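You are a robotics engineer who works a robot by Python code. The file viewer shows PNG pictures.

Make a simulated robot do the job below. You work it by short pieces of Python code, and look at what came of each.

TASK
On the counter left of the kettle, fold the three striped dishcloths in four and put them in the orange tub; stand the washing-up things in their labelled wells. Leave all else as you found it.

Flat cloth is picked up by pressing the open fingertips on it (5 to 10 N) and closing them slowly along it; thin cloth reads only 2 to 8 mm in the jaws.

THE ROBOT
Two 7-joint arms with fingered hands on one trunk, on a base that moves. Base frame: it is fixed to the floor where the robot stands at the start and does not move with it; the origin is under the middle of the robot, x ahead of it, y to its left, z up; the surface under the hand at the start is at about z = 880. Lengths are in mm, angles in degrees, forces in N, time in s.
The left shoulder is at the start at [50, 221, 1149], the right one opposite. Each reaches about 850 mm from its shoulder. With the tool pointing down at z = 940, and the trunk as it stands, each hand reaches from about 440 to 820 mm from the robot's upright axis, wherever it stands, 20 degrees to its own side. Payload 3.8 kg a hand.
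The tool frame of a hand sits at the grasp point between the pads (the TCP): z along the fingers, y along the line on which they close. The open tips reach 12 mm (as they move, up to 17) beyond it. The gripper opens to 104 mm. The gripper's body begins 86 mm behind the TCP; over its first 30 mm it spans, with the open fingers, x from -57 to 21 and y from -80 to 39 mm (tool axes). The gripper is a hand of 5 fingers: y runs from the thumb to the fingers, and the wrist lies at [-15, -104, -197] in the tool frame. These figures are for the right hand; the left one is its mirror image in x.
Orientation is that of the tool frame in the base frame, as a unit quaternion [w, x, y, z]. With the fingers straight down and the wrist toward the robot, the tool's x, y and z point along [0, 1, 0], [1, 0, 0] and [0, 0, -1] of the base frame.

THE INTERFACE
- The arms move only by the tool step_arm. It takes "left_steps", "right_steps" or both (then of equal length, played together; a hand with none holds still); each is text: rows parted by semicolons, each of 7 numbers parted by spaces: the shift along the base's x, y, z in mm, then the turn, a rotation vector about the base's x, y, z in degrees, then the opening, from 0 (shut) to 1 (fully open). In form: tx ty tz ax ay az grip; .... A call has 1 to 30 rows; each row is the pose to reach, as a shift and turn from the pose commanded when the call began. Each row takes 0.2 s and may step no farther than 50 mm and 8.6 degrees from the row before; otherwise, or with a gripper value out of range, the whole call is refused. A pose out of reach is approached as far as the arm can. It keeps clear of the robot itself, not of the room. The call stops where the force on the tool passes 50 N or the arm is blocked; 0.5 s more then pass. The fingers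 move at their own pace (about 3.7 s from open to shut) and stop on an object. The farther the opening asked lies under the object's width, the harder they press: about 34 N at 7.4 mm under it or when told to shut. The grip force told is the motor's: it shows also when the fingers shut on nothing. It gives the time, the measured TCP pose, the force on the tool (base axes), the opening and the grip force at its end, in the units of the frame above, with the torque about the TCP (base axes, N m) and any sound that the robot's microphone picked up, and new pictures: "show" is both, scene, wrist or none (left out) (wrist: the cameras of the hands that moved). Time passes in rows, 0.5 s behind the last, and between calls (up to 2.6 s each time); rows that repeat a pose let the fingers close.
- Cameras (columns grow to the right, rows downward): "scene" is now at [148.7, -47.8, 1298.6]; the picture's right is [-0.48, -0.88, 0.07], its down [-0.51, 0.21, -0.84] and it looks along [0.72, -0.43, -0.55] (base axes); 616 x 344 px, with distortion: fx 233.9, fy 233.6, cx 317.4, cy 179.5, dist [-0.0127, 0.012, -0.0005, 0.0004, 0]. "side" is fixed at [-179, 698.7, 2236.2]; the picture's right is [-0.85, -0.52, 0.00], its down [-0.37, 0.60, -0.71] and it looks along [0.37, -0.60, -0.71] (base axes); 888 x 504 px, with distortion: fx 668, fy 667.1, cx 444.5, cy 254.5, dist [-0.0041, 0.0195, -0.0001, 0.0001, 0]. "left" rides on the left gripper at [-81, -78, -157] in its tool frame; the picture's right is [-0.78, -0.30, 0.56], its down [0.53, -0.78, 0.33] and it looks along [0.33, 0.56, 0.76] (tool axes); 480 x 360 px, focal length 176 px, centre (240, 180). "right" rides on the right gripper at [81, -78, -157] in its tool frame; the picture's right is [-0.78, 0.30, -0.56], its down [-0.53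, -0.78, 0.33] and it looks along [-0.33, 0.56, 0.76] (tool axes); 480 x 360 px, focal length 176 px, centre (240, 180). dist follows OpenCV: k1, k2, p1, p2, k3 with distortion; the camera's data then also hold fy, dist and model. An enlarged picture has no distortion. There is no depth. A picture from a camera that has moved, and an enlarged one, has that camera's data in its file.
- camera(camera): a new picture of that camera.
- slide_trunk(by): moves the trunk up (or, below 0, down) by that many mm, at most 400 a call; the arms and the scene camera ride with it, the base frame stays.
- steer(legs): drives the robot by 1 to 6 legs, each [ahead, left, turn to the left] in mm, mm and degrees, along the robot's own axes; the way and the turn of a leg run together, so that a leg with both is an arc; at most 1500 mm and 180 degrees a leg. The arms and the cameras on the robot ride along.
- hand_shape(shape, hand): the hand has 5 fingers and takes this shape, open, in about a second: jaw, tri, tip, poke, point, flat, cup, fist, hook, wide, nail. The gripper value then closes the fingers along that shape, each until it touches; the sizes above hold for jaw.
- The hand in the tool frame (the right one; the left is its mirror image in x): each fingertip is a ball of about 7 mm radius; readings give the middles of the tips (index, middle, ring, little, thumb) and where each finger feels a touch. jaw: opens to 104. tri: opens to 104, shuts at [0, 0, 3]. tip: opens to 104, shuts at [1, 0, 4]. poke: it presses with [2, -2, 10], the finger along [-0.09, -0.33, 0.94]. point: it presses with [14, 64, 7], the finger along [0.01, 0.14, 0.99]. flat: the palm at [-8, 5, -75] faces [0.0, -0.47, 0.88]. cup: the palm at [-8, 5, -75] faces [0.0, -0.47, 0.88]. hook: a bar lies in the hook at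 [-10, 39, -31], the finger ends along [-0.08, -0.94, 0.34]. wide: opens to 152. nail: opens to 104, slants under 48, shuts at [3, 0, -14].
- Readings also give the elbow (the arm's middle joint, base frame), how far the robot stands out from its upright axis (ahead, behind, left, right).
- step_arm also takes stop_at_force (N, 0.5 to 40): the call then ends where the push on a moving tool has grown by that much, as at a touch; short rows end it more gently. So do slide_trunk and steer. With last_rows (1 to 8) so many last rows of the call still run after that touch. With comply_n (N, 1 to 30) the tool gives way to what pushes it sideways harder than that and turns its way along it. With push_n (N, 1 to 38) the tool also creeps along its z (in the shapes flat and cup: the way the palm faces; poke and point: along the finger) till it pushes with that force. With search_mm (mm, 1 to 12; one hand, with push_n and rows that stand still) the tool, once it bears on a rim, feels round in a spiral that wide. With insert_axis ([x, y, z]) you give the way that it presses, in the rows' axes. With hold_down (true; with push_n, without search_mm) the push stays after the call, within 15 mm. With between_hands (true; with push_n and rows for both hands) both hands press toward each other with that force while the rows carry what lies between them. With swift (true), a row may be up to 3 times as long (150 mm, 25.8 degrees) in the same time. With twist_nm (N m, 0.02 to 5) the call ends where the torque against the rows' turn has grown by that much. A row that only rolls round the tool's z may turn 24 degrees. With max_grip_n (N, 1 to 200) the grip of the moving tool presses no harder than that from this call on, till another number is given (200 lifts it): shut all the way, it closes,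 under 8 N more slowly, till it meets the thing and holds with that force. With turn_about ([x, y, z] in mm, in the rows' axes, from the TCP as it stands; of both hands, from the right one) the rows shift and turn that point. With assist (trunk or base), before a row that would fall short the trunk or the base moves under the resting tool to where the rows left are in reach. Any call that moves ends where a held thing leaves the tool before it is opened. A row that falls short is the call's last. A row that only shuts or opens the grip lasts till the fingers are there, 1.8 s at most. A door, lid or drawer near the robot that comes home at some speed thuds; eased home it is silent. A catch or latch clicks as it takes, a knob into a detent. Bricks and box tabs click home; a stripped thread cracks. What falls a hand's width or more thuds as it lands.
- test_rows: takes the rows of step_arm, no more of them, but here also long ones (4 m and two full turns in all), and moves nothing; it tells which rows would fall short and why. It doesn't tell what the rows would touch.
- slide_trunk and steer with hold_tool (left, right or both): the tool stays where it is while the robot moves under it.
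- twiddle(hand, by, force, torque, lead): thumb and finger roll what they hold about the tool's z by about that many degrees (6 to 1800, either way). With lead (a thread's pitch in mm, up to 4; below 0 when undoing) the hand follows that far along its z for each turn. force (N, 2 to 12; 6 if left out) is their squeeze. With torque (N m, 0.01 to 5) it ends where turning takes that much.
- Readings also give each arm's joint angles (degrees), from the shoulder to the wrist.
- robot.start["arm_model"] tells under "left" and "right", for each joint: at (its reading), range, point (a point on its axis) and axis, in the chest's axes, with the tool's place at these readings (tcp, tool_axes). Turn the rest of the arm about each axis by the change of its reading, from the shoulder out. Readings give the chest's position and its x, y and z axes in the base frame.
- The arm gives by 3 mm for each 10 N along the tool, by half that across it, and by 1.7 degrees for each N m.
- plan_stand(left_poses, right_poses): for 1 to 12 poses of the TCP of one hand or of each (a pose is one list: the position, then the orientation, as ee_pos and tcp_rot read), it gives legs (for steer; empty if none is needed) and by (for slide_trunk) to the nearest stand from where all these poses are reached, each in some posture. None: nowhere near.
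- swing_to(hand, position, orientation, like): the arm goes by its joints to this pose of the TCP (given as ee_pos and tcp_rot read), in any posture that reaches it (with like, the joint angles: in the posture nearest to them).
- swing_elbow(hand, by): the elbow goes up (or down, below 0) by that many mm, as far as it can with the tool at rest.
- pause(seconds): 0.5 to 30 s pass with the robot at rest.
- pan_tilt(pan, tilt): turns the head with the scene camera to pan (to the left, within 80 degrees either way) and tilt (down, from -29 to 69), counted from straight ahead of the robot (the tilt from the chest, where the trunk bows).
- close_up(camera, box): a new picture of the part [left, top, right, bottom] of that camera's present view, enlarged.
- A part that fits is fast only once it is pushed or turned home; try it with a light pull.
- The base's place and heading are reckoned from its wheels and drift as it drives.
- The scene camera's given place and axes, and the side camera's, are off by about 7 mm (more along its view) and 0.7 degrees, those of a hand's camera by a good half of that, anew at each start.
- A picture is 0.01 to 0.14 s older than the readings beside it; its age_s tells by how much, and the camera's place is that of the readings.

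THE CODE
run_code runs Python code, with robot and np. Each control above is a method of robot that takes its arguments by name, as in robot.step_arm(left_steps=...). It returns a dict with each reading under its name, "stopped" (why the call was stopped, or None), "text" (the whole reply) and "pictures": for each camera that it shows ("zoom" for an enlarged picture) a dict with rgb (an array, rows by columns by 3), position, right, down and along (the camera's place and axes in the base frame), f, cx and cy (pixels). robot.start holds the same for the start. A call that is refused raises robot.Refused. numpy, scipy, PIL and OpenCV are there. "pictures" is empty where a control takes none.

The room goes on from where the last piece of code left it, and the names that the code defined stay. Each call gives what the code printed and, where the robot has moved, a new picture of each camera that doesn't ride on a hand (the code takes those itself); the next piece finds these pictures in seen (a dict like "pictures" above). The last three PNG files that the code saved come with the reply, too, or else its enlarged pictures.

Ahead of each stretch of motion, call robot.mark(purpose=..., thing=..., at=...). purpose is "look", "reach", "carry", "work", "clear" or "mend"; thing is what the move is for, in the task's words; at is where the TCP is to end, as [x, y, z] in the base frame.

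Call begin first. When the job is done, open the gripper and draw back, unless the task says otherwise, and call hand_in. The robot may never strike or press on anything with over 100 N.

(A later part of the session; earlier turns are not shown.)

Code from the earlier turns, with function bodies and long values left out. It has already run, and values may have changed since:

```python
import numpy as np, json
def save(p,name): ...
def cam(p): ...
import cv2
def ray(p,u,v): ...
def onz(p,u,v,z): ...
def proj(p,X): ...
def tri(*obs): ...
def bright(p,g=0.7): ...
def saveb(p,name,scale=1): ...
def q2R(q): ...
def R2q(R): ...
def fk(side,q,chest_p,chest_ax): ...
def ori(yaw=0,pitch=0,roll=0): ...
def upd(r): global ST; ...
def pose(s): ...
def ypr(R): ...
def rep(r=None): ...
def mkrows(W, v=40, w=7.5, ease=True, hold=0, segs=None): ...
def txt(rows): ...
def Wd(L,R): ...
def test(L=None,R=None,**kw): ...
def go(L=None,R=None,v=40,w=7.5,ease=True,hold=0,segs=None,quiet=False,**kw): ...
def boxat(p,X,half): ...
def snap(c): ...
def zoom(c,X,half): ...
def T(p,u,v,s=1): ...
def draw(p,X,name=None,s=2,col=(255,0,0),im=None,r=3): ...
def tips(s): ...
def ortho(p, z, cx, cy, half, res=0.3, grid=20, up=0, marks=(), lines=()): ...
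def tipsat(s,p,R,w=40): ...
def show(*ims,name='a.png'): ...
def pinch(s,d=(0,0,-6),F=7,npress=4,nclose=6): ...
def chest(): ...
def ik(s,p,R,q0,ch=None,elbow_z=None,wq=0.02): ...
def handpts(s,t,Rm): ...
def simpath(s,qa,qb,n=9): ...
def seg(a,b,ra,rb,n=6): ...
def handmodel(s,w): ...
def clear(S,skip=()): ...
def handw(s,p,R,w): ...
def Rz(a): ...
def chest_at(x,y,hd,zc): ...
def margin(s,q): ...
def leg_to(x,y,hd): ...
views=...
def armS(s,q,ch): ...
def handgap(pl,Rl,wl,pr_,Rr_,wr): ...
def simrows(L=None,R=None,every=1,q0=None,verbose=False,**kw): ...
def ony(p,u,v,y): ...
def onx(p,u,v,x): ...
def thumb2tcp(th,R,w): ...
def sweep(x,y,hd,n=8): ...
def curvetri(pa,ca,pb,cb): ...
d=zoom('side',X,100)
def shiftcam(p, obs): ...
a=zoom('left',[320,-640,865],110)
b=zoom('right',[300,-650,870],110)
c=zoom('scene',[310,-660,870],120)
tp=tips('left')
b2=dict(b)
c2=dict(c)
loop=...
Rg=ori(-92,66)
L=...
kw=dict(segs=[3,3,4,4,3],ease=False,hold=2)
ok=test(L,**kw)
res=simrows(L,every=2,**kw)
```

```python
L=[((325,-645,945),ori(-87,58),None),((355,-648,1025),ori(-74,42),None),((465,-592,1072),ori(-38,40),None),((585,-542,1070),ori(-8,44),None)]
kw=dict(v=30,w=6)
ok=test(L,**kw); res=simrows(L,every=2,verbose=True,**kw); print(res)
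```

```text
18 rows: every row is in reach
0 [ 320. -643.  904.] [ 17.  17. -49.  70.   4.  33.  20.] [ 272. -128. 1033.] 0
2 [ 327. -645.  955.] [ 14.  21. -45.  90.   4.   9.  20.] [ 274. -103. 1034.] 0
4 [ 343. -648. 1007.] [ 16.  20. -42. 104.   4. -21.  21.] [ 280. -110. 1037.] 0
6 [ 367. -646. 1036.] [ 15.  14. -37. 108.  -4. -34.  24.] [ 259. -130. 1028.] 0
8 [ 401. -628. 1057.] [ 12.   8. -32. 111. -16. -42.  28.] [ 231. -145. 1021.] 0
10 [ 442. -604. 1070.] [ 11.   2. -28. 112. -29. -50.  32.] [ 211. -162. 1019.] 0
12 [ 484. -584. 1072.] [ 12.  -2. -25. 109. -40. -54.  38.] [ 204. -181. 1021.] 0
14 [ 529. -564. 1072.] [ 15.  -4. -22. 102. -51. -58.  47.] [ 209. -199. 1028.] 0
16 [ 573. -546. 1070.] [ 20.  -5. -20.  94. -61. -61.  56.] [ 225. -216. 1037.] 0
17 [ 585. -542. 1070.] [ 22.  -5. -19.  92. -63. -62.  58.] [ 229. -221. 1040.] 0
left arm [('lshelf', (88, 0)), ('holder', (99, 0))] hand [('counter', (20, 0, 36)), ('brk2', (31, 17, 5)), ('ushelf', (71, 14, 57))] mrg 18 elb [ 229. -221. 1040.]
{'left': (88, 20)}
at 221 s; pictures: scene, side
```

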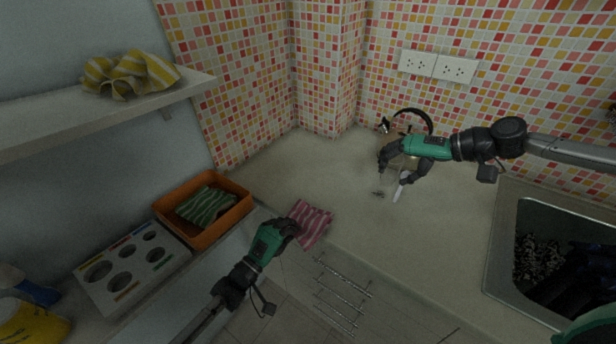

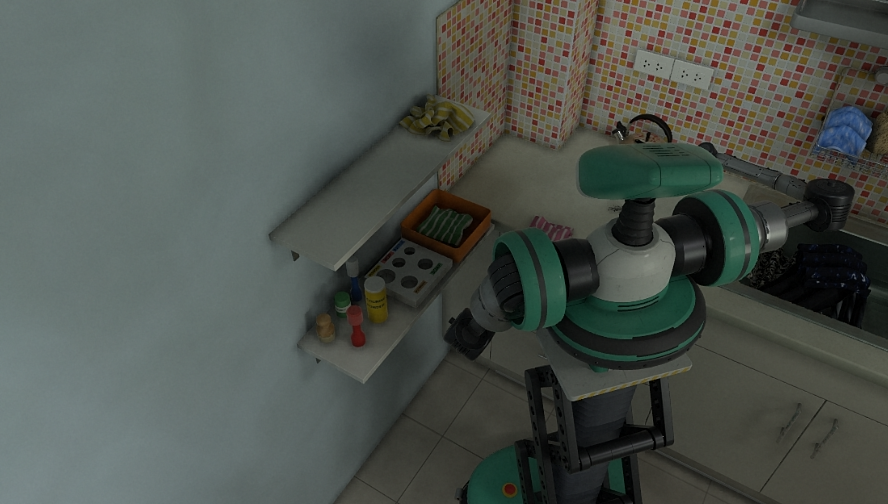

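```python
L[-1]=((578,-540,1062),ori(-8,44),None)
robot.mark(purpose='carry',thing='pink striped dishcloth',at=[578,-540,1062])
go(L,**kw)
views([590,-545,980],140,170,130)
```

```text
| left joints allow a turn about the tool's z of: [260.0, -120.0]
L [ 578.4 -539.2 1062.6] ypr [-8.  43.8  0.1] F [0.2, 0.2, 1.7] w 0.0 gf 13.9 elb [302.0, -181.2, 1057.1] q [29, 12, -37, 93, -49, -76, 69]
R [ 149.6 -800.6 1060.7] ypr [ 8.  21.9 -0.1] F [0.4, 0.0, 0.5] w 41.9 gf 0.1 elb [-299.1, -687.0, 1282.0] q [39, 87, -52, 105, 136, -34, -65]
t 225.1 base [-2.8, -270.3, -41.5] trunk [-373.0, 83.0] chest [-20.0, -251.2, 1302.6]
at 226 s; pictures: scene, side, a.png, b.png
```

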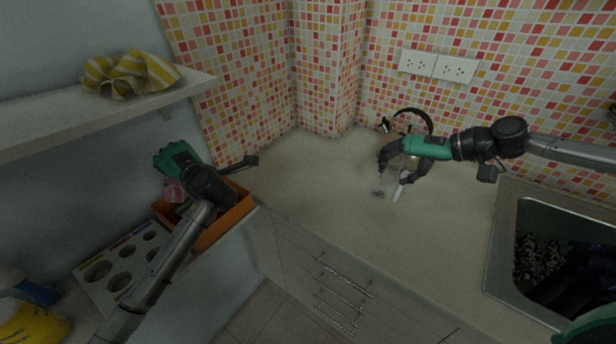

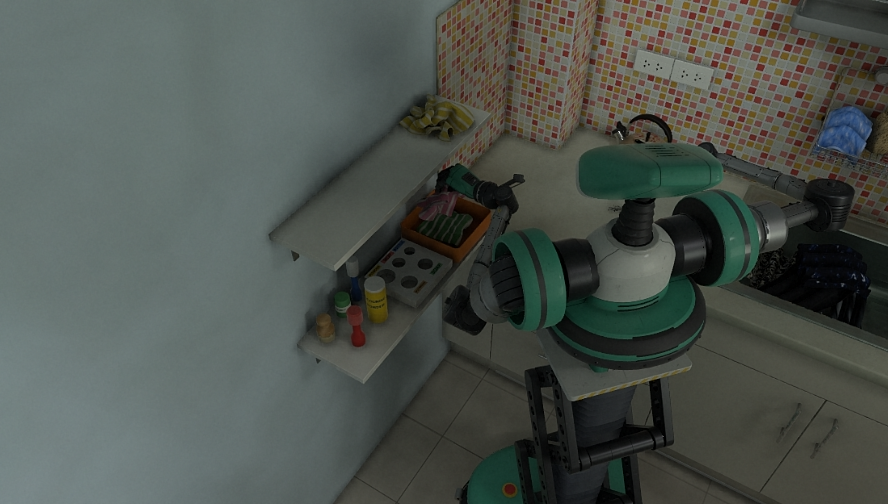

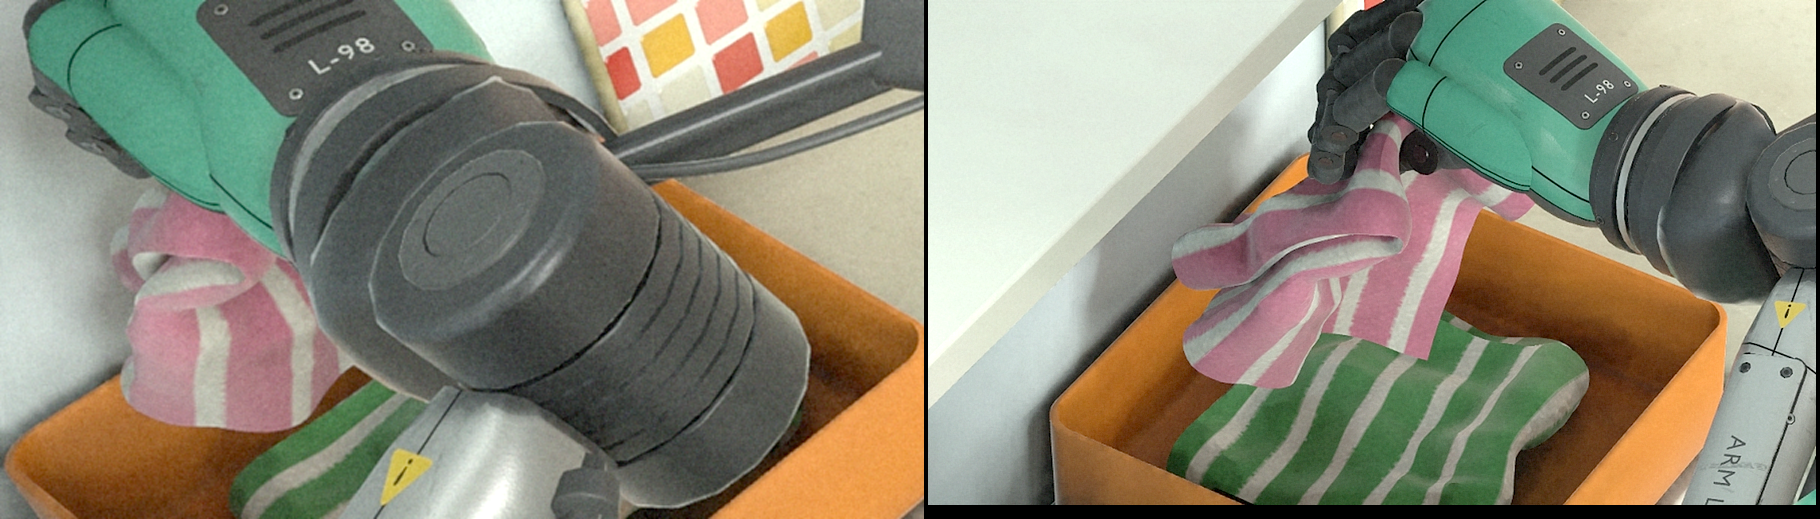

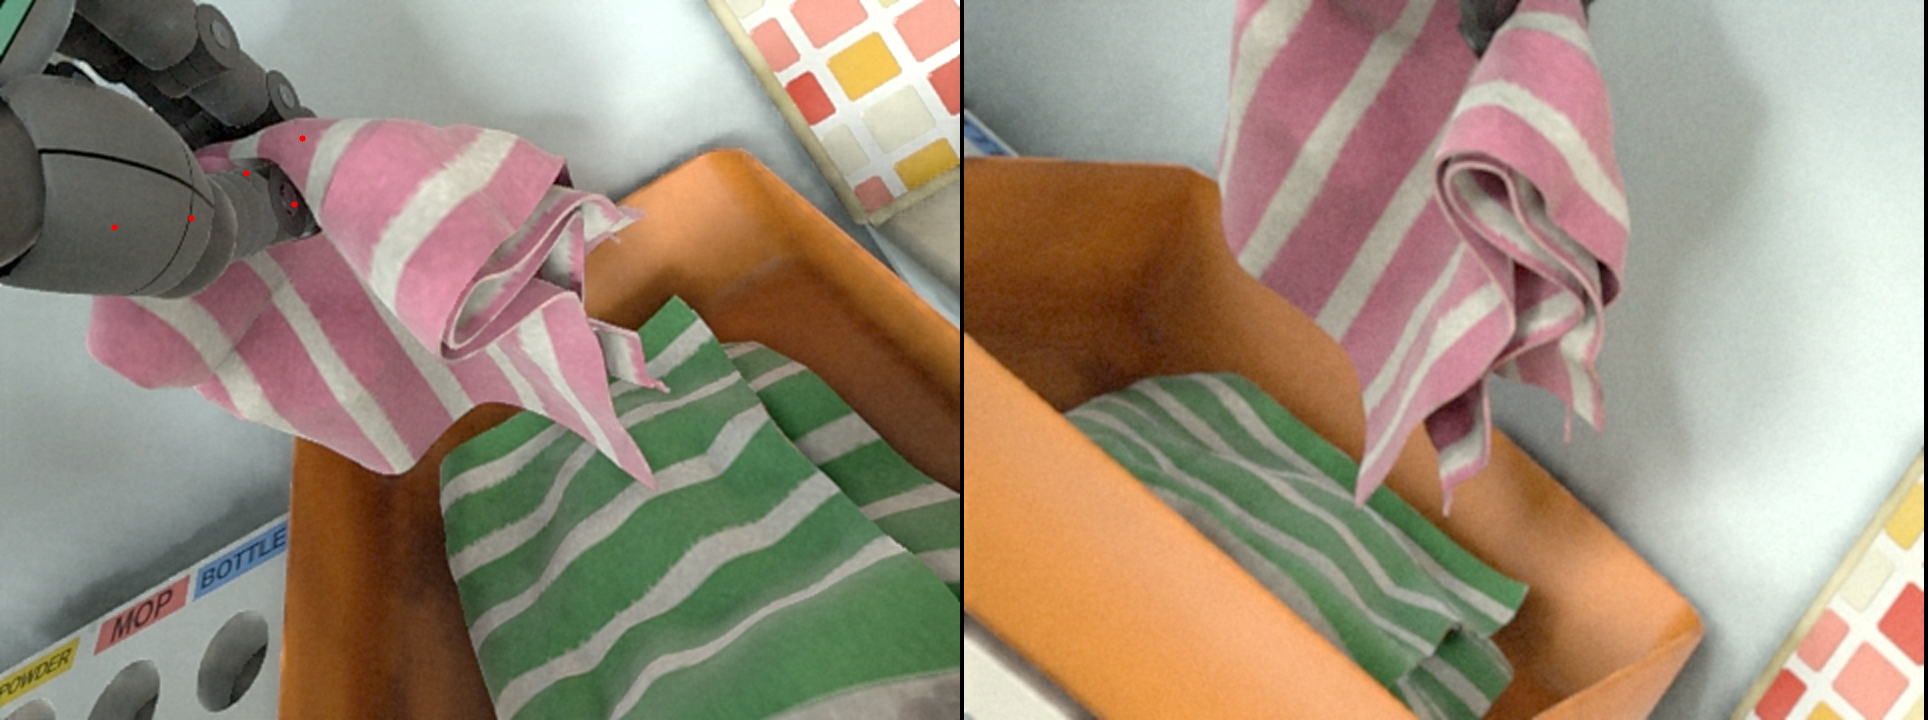

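```python
b2=dict(b); b2['position']=np.array(b['position'])+[-6.1,-9.9,-0.4]
print('C1',tri(T(a,655,488,2),T(b2,396,505,2)),tri(T(a,655,488,2),T(d,1429-928,358)))
print('C2',tri(T(a,668,390,2),T(b2,483,515,2)))
print('C4',tri(T(a,643,213,2),T(b2,638,430,2)),'C3',tri(T(a,620,241,2),T(b2,603,441,2)))
print('spine corner',tri(T(a,400,473,2),T(d,1290-928,387)),tri(T(a,400,473,2),T(b2,275,262,2)))
print('green corner',tri(T(a,677,296,2),T(b2,563,585,2)))
print('tub corner',tri(T(a,735,152,2),T(b2,737,620,2)))
print('fold right',tri(T(a,448,355,2),T(b2,478,160,2)))
```

```text
C1 (array([ 570.2, -561.9,  937.8]), [3.5, 3.5]) (array([ 577.2, -562.2,  925.4]), [4.7, 4.7])
C2 (array([ 584.4, -578.3,  947.2]), [3.3, 3.3])
C4 (array([ 583.6, -600.9,  995.9]), [2.2, 2.2]) C3 (array([ 596.8, -591.6,  982.9]), [2.7, 2.7])
spine corner (array([ 600.6, -498. ,  947.8]), [4.1, 4.1]) (array([ 593.4, -498.7,  958.2]), [4.9, 4.9])
green corner (array([ 634.4, -594.1,  927.9]), [4.0, 4.0])
tub corner (array([ 651.6, -638.1,  950.4]), [2.5, 2.5])
fold right (array([ 517.6, -558.9, 1038.2]), [2.6, 2.6])
at 226 s; pictures: none, as the robot has not moved
```

```python
L=[((595,-552,1058),ori(-5,56),None),((612,-566,1048),ori(-2,68),None)]
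kw=dict(v=12,w=4)
ok=test(L,**kw); res=simrows(L,every=2,verbose=True,**kw); print(res)
if ok and min(res['left'])>20:
    robot.mark(purpose='carry',thing='pink striped dishcloth',at=[612,-566,1048])
    go(L,**kw)
    views([610,-555,970],140,170,130)
    show(ortho(a,941,590,-545,130,res=0.45),name='c.png')
```

```text
8 rows: every row is in reach
0 [ 581. -541. 1062.] [ 29.  12. -37.  92. -51. -76.  70.] [ 302. -183. 1058.] 0
2 [ 590. -548. 1060.] [ 31.  11. -41.  85. -59. -75.  79.] [ 304. -190. 1062.] 0
4 [ 600. -556. 1056.] [ 34.  10. -44.  76. -67. -75.  87.] [ 307. -203. 1068.] 0
6 [ 610. -564. 1050.] [ 37.   8. -48.  64. -74. -77.  97.] [ 309. -223. 1078.] 0
7 [ 612. -566. 1048.] [ 38.   7. -48.  61. -76. -78.  99.] [ 308. -229. 1081.] 0
left arm [('tubF', (81, 7)), ('tubL', (112, 7))] hand [('brk2', (31, 4, 6)), ('wall', (57, 7, 9)), ('tubF', (74, 7, 63))] mrg 30 elb [ 308. -229. 1081.]
{'left': (81, 31)}
  | left joints allow a turn about the tool's z of: [220.0, -40.0]
L [ 611.7 -567.2 1048. ] ypr [-2.  68.  -0.2] F [-1.0, -0.4, 0.4] w 0.0 gf 13.3 elb [306.1, -229.9, 1079.1] q [38, 6, -47, 61, -77, -77, 99]
R [ 149.6 -800.4 1060.8] ypr [ 8.  21.9 -0.1] F [0.8, -0.1, 0.6] w 41.9 gf 0.0 elb [-299.1, -687.0, 1282.0] q [39, 87, -52, 105, 136, -34, -65]
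t 227.6 base [-2.8, -270.3, -41.5] trunk [-373.0, 83.0] chest [-20.0, -250.9, 1302.6]
at 228 s; pictures: scene, side, a.png, b.png, c.png
```

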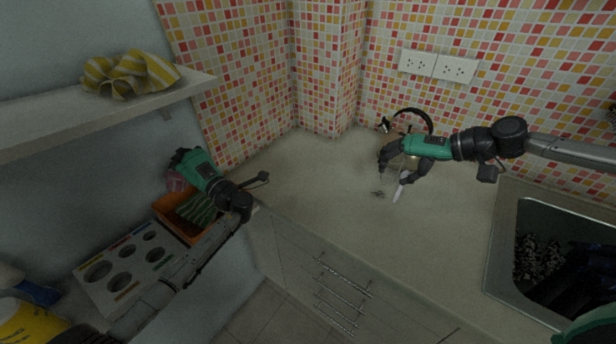

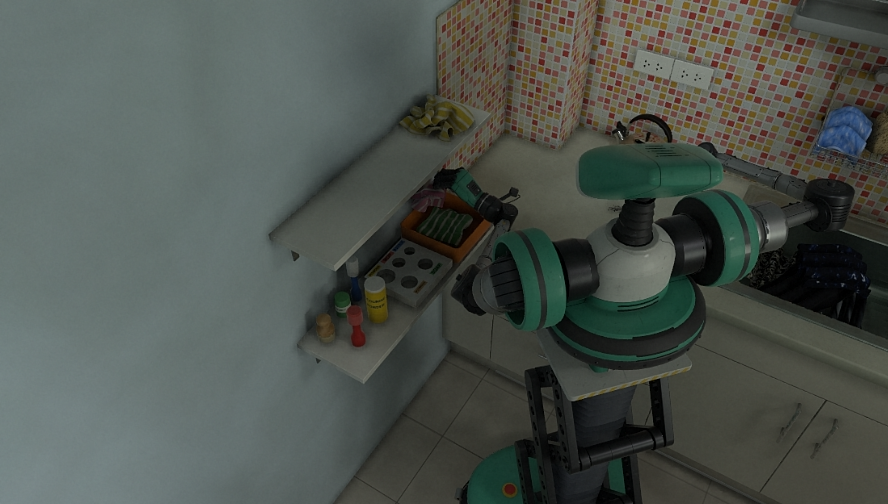

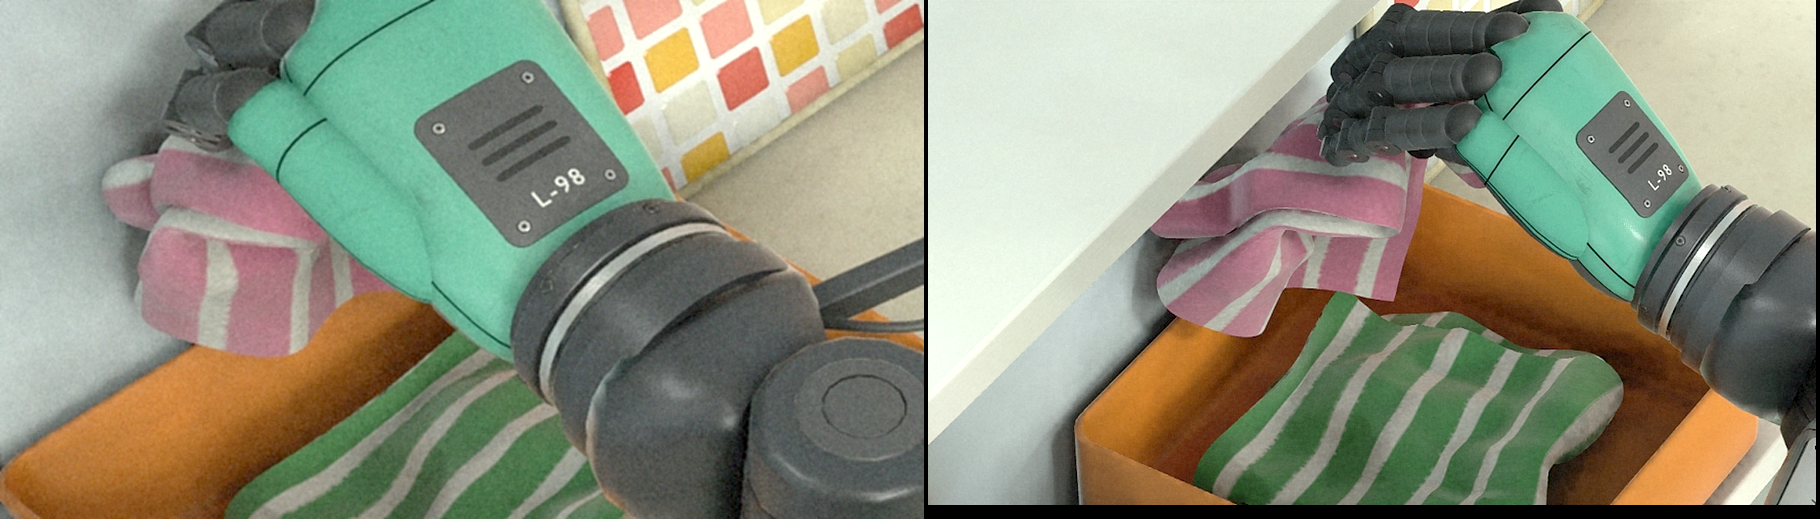

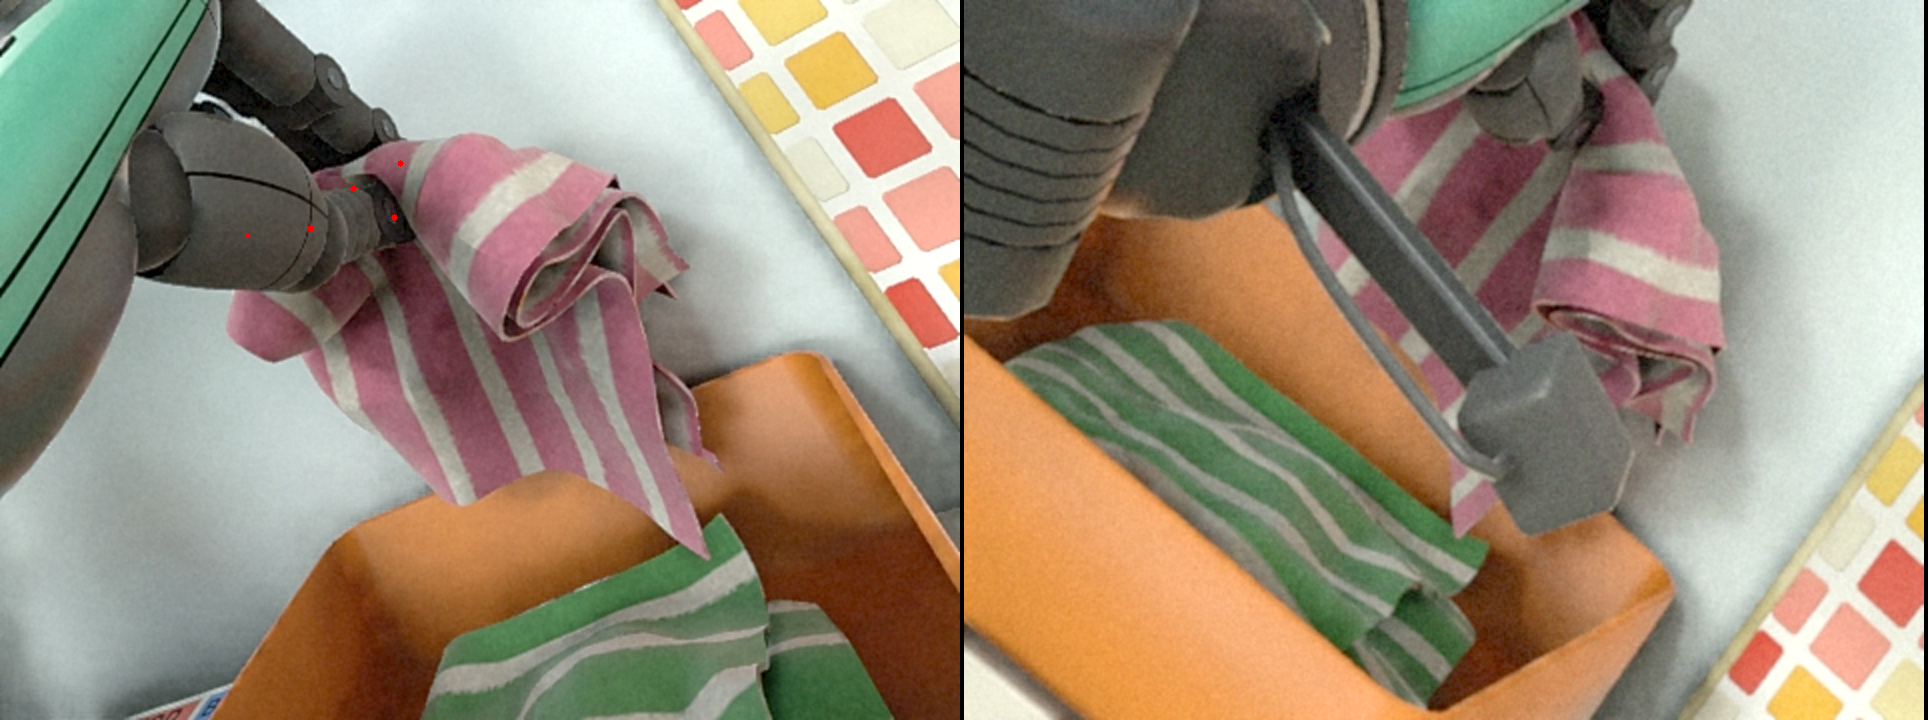

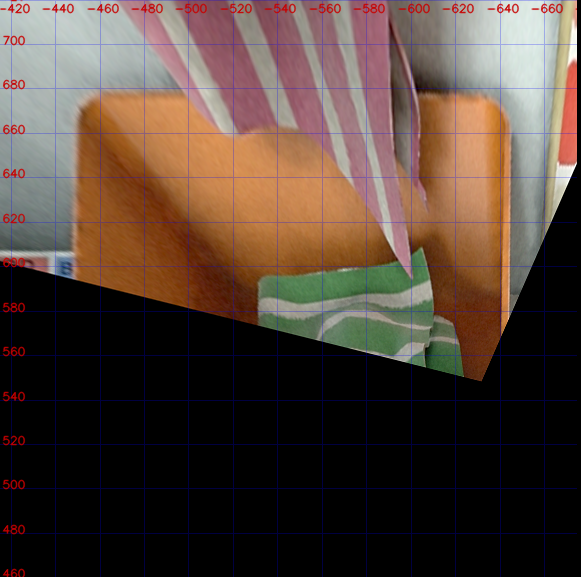

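```python
b2=dict(b); b2['position']=np.array(b['position'])+[-6.1,-9.9,-0.4]
print('C1',tri(T(a,707,558,2),T(b2,492,538,2)),tri(T(a,707,558,2),T(d,1395-928,300)))
print('green corner',tri(T(a,721,513,2),T(b2,526,543,2)),tri(T(a,721,513,2),T(d,1345-928,293)))
print('spine corner',tri(T(a,462,503,2),T(d,1260-928,336)),tri(T(a,462,503,2),T(c,295,355,1.5)))
print('C3/4',tri(T(a,690,266,2),T(b2,726,441,2)),tri(T(a,676,298,2),T(b2,694,447,2)))
print('fold right',tri(T(a,508,338,2),T(b2,574,308,2)))
print('green back-left',tri(T(a,455,640,2),T(d,1200-928,470)))
```

```text
C1 (array([ 620.6, -589.3,  925.6]), [3.8, 3.8]) (array([ 622.9, -590.3,  920.4]), [4.2, 4.2])
green corner (array([ 623.8, -597.5,  931.2]), [4.2, 4.2]) (array([ 648.1, -593. ,  913.4]), [6.3, 6.3])
spine corner (array([ 642.3, -522.7,  944.3]), [5.0, 5.0]) (array([ 657.4, -515.2,  939.1]), [3.8, 3.8])
C3/4 (array([ 603.7, -629.3,  996. ]), [2.3, 2.3]) (array([ 600.7, -623.4,  990.8]), [1.2, 1.2])
fold right (array([ 632. , -570.8,  989.5]), [0.9, 0.9])
green back-left (array([ 651.5, -489.1,  899.4]), [7.9, 7.9])
at 228 s; pictures: none, as the robot has not moved
```

```python
L=[((612,-566,1034),ori(-2,68),None),((597,-560,1006),ori(-3,60),None),((571,-552,976),ori(-4,46),None),((551,-546,953),ori(-5,31),None),((542,-543,937),ori(-5,20),None)]
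kw=dict(v=12,w=4.5)
ok=test(L,**kw); res=simrows(L,every=3,verbose=True,**kw); print(res)
if ok and min(res['left'])>12:
    robot.mark(purpose='carry',thing='pink striped dishcloth',at=[542,-543,937])
    go(L,**kw)
    views([585,-545,925],130,150,120)
```

```text
15 rows: every row is in reach
0 [ 612. -567. 1043.] [ 38.   6. -47.  60. -77. -77. 100.] [ 304. -232. 1079.] 0
3 [ 602. -562. 1013.] [ 35.   6. -46.  62. -74. -76.  99.] [ 297. -223. 1070.] 0
6 [ 580. -555.  986.] [ 30.   7. -43.  71. -64. -75.  90.] [ 286. -207. 1057.] 0
9 [ 560. -549.  964.] [ 27.   6. -39.  79. -53. -75.  80.] [ 277. -198. 1049.] 0
12 [ 546. -544.  945.] [ 26.   5. -34.  82. -40. -77.  71.] [ 272. -200. 1048.] 0
14 [ 542. -543.  937.] [ 27.   4. -32.  82. -35. -78.  68.] [ 272. -204. 1049.] 0
left arm [('tubF', (77, 0)), ('tubL', (108, 3))] hand [('tubF', (12, 14, 40)), ('brk2', (39, 0, 7)), ('tubL', (45, 14, 27))] mrg 27 elb [ 272. -204. 1049.]
{'left': (77, 12)}
at 228 s; pictures: scene, side
```

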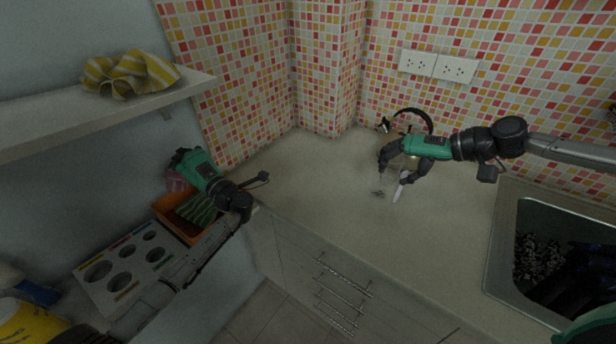

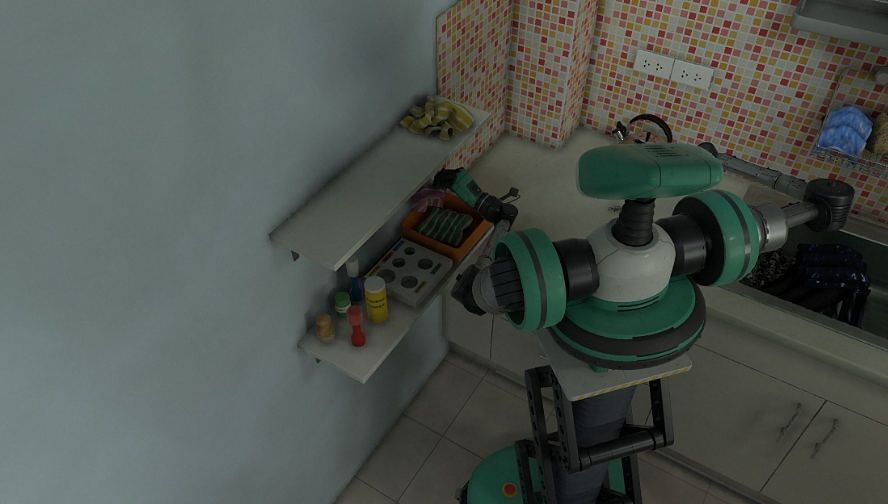

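```python
L=[((612,-566,1034),ori(-2,68),None),((597,-560,1006),ori(-3,60),None),((572,-552,977),ori(-4,46),None),((554,-546,955),ori(-5,30),None),((546,-543,941),ori(-5,19),None)]
res=simrows(L,every=3,**kw); print(res)
if min(res['left'])>14:
    robot.mark(purpose='carry',thing='pink striped dishcloth',at=[546,-543,941])
    go(L,**kw)
    views([585,-545,925],130,150,120)
```

```text
left arm [('tubF', (77, 0)), ('tubL', (108, 3))] hand [('tubF', (19, 14, 40)), ('brk2', (39, 0, 7)), ('tubL', (46, 14, 27))] mrg 27 elb [ 275. -206. 1051.]
{'left': (77, 19)}
  | left joints allow a turn about the tool's z of: [170.0, -80.0]
L [ 546.7 -542.   940.9] ypr [-4.9 19.3  0.4] F [-0.3, -0.1, -0.1] w 0.0 gf 13.7 elb [305.9, -195.8, 1063.8] q [32, 11, -40, 82, -27, -82, 72]
R [ 149.6 -800.4 1060.7] ypr [ 8.  21.9 -0.1] F [0.6, 0.0, 0.6] w 41.9 gf 0.1 elb [-299.1, -687.0, 1282.0] q [39, 87, -52, 105, 136, -34, -65]
t 231.1 base [-2.8, -270.3, -41.5] trunk [-373.0, 83.0] chest [-20.0, -251.2, 1302.3]
at 231 s; pictures: scene, side, a.png, b.png
```

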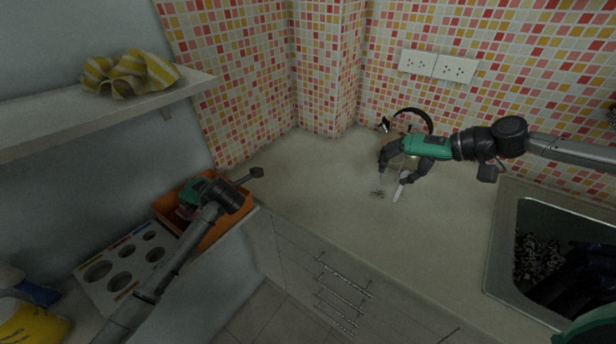

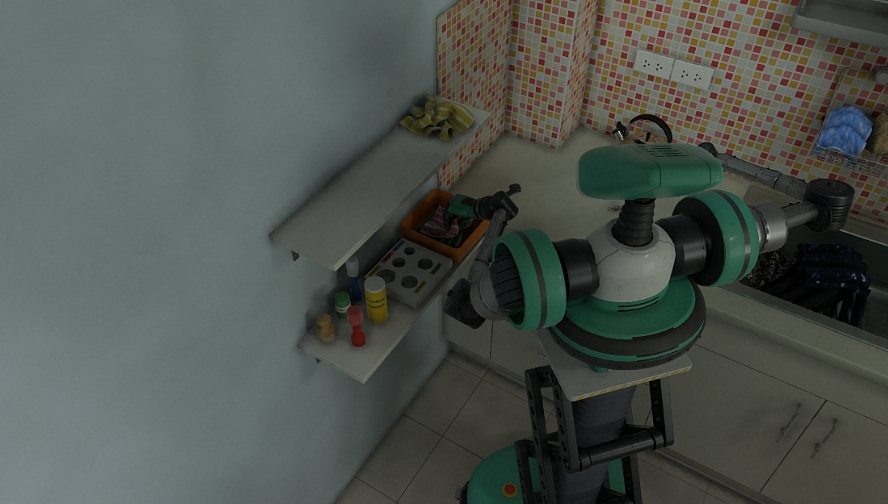

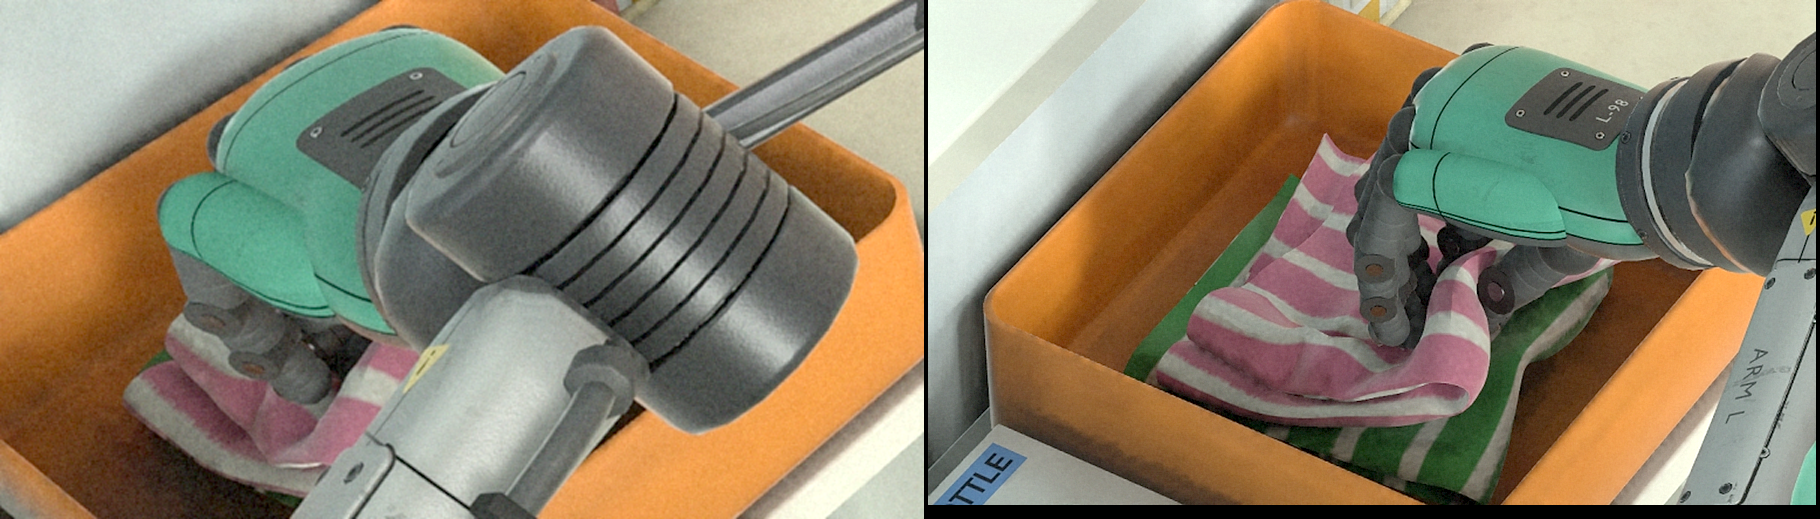

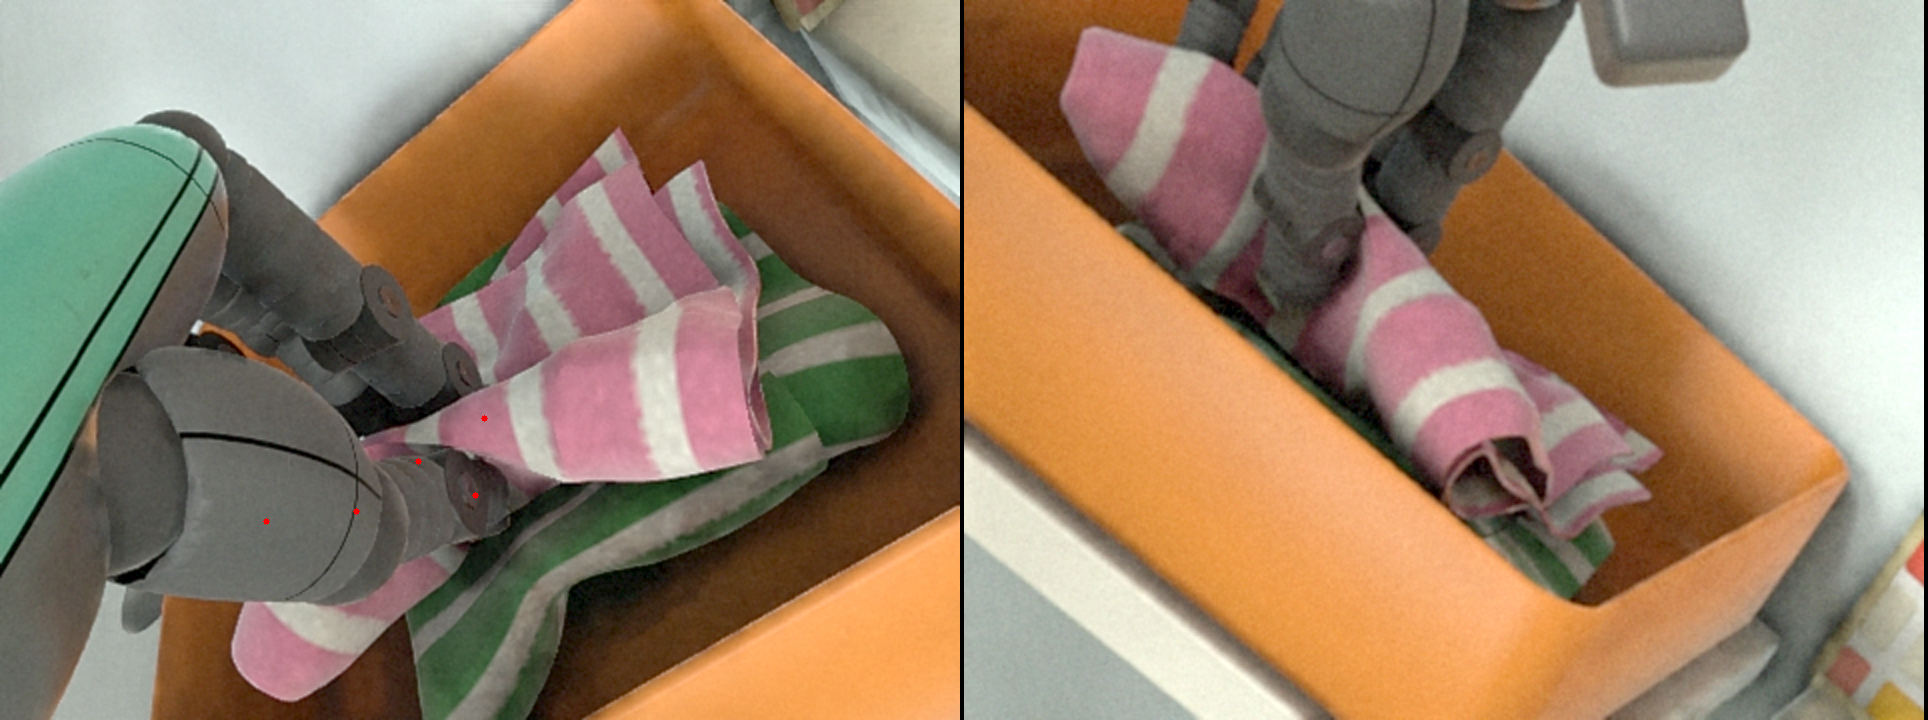

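```python
L=[((543,-542,942),ori(-5,12),0.16),((537,-542,952),ori(-5,5),0.33),((530,-543,985),ori(-6,10),0.38),((505,-555,1030),ori(-12,24),0.40)]
kw=dict(segs=[3,3,3,3],ease=False)
ok=test(L,**kw); res=simrows(L,every=1,**kw); print(res)
if ok and min(res['left'])>10:
    robot.mark(purpose='clear',thing='pink striped dishcloth',at=[505,-555,1030])
    go(L,**kw)
    views([580,-545,925],130,150,120)
    show(ortho(a,920,580,-545,120,res=0.4),ortho(d,920,580,-545,120,res=0.4),name='c.png')
```

```text
12 rows: every row is in reach
left arm [('ushelf', (87, 6)), ('tubF', (139, 0))] hand [('tubF', (15, 3, 38)), ('tubL', (45, 0, 27)), ('lshelf', (50, 0, 36))] mrg 24 elb [ 314. -191. 1068.]
{'left': (87, 15)}
  | left joints allow a turn about the tool's z of: [240.0, -80.0]
L [ 503.4 -555.3 1029.8] ypr [-12.2  23.7  -0.2] F [-0.3, 0.0, -0.1] w 40.6 gf 0.1 elb [329.0, -186.1, 1078.0] q [36, 16, -46, 98, -22, -91, 68]
R [ 149.5 -800.2 1060.8] ypr [ 8.1 22.  -0.2] F [0.4, 0.1, 0.4] w 41.9 gf 0.1 elb [-299.1, -687.0, 1282.0] q [39, 87, -52, 105, 136, -34, -65]
t 234.0 base [-2.8, -270.3, -41.5] trunk [-373.0, 83.0] chest [-20.1, -250.9, 1303.0]
at 234 s; pictures: scene, side, a.png, b.png, c.png
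```

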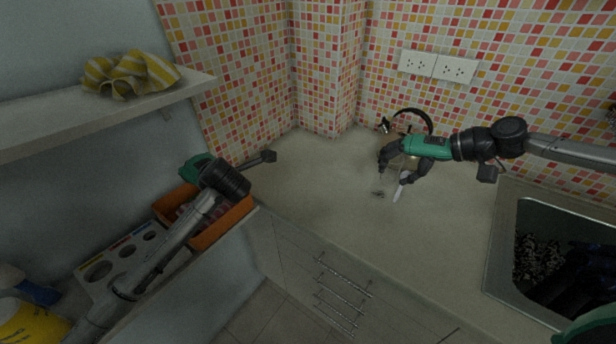

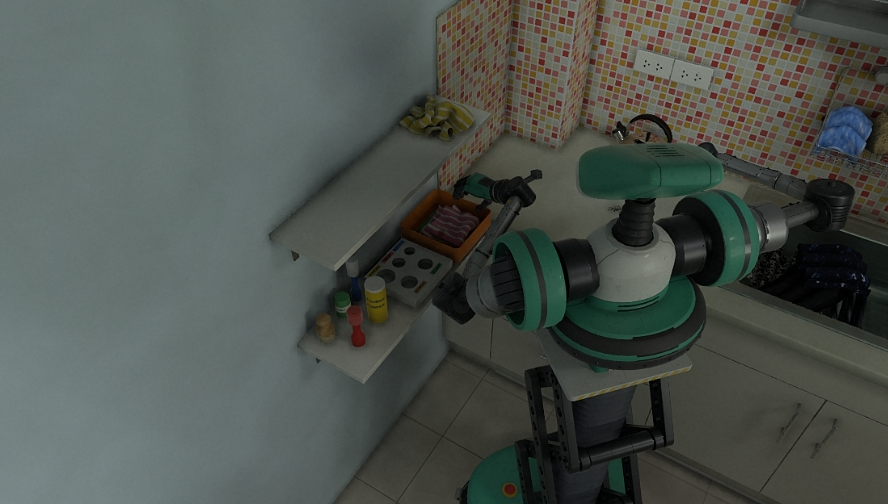

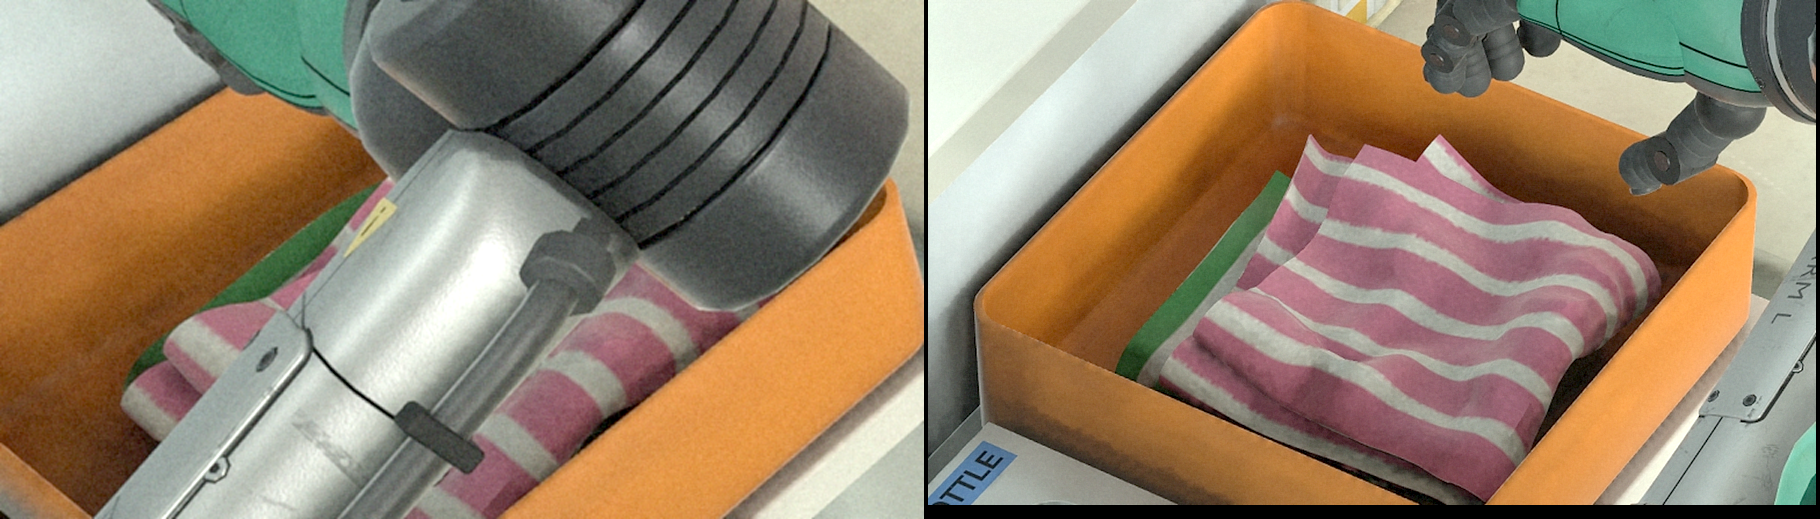

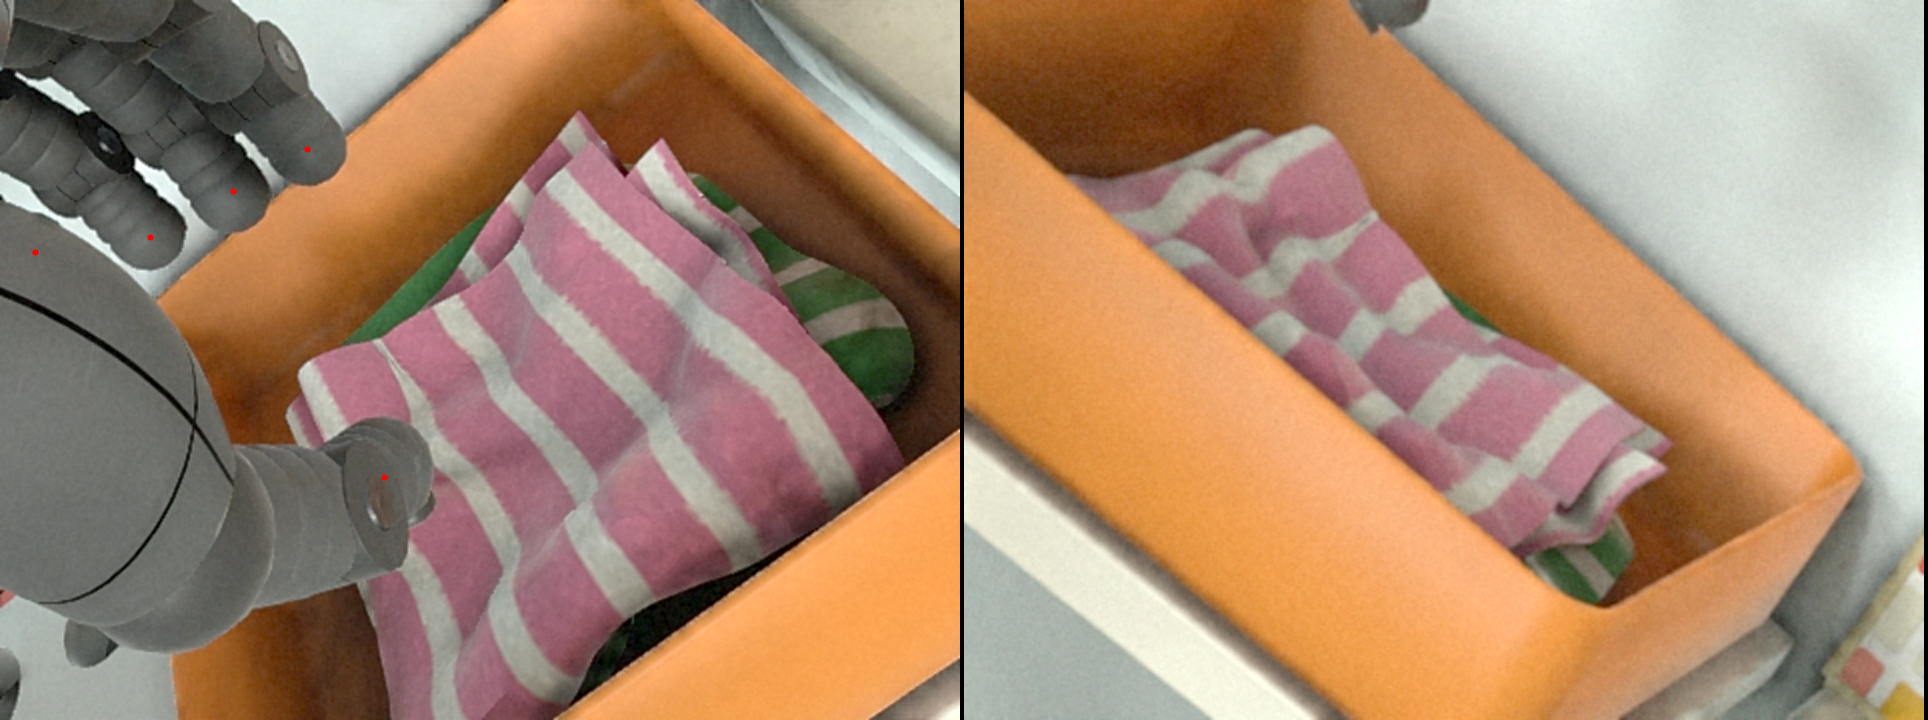

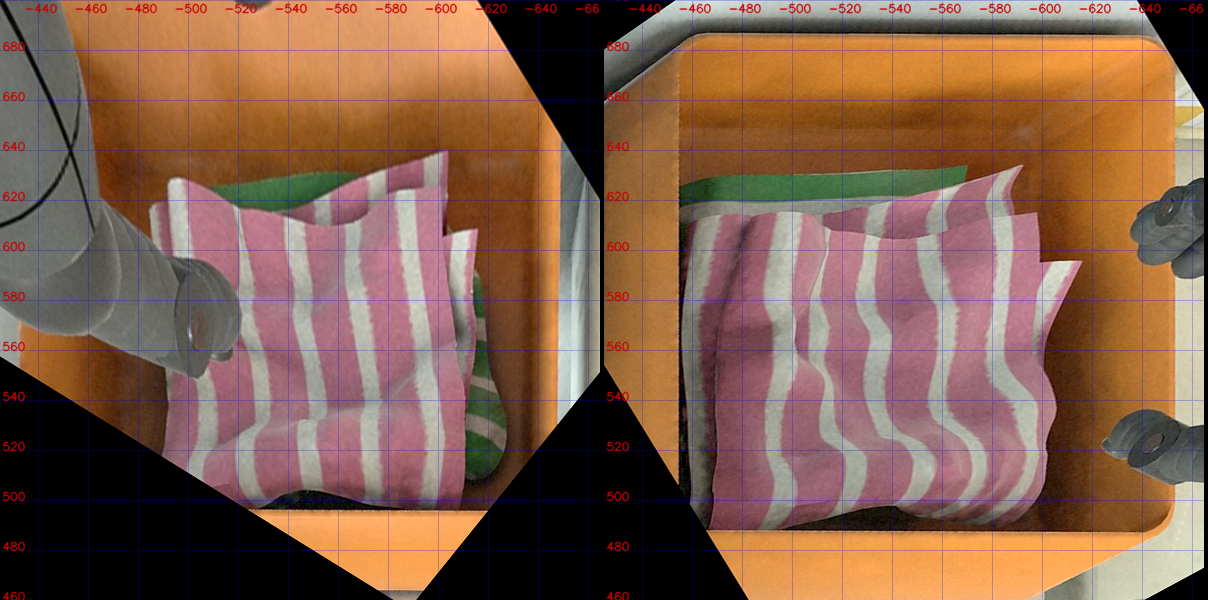

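```python
X=[585,-530,1285]
c=zoom('scene',X,120); d=zoom('side',X,150)
show(cv2.resize(bright(c),None,fx=2,fy=2,interpolation=cv2.INTER_CUBIC)); show(cv2.resize(bright(d),None,fx=1.6,fy=1.6,interpolation=cv2.INTER_CUBIC),name='b.png')
b=snap('right'); print(proj(b,[X]))
b=zoom('right',X,130); show(cv2.resize(bright(b),None,fx=2,fy=2,interpolation=cv2.INTER_CUBIC),name='c.png')
```

```text
[[244.5 -43.8]]
at 234 s; pictures: a.png, b.png, c.png
```

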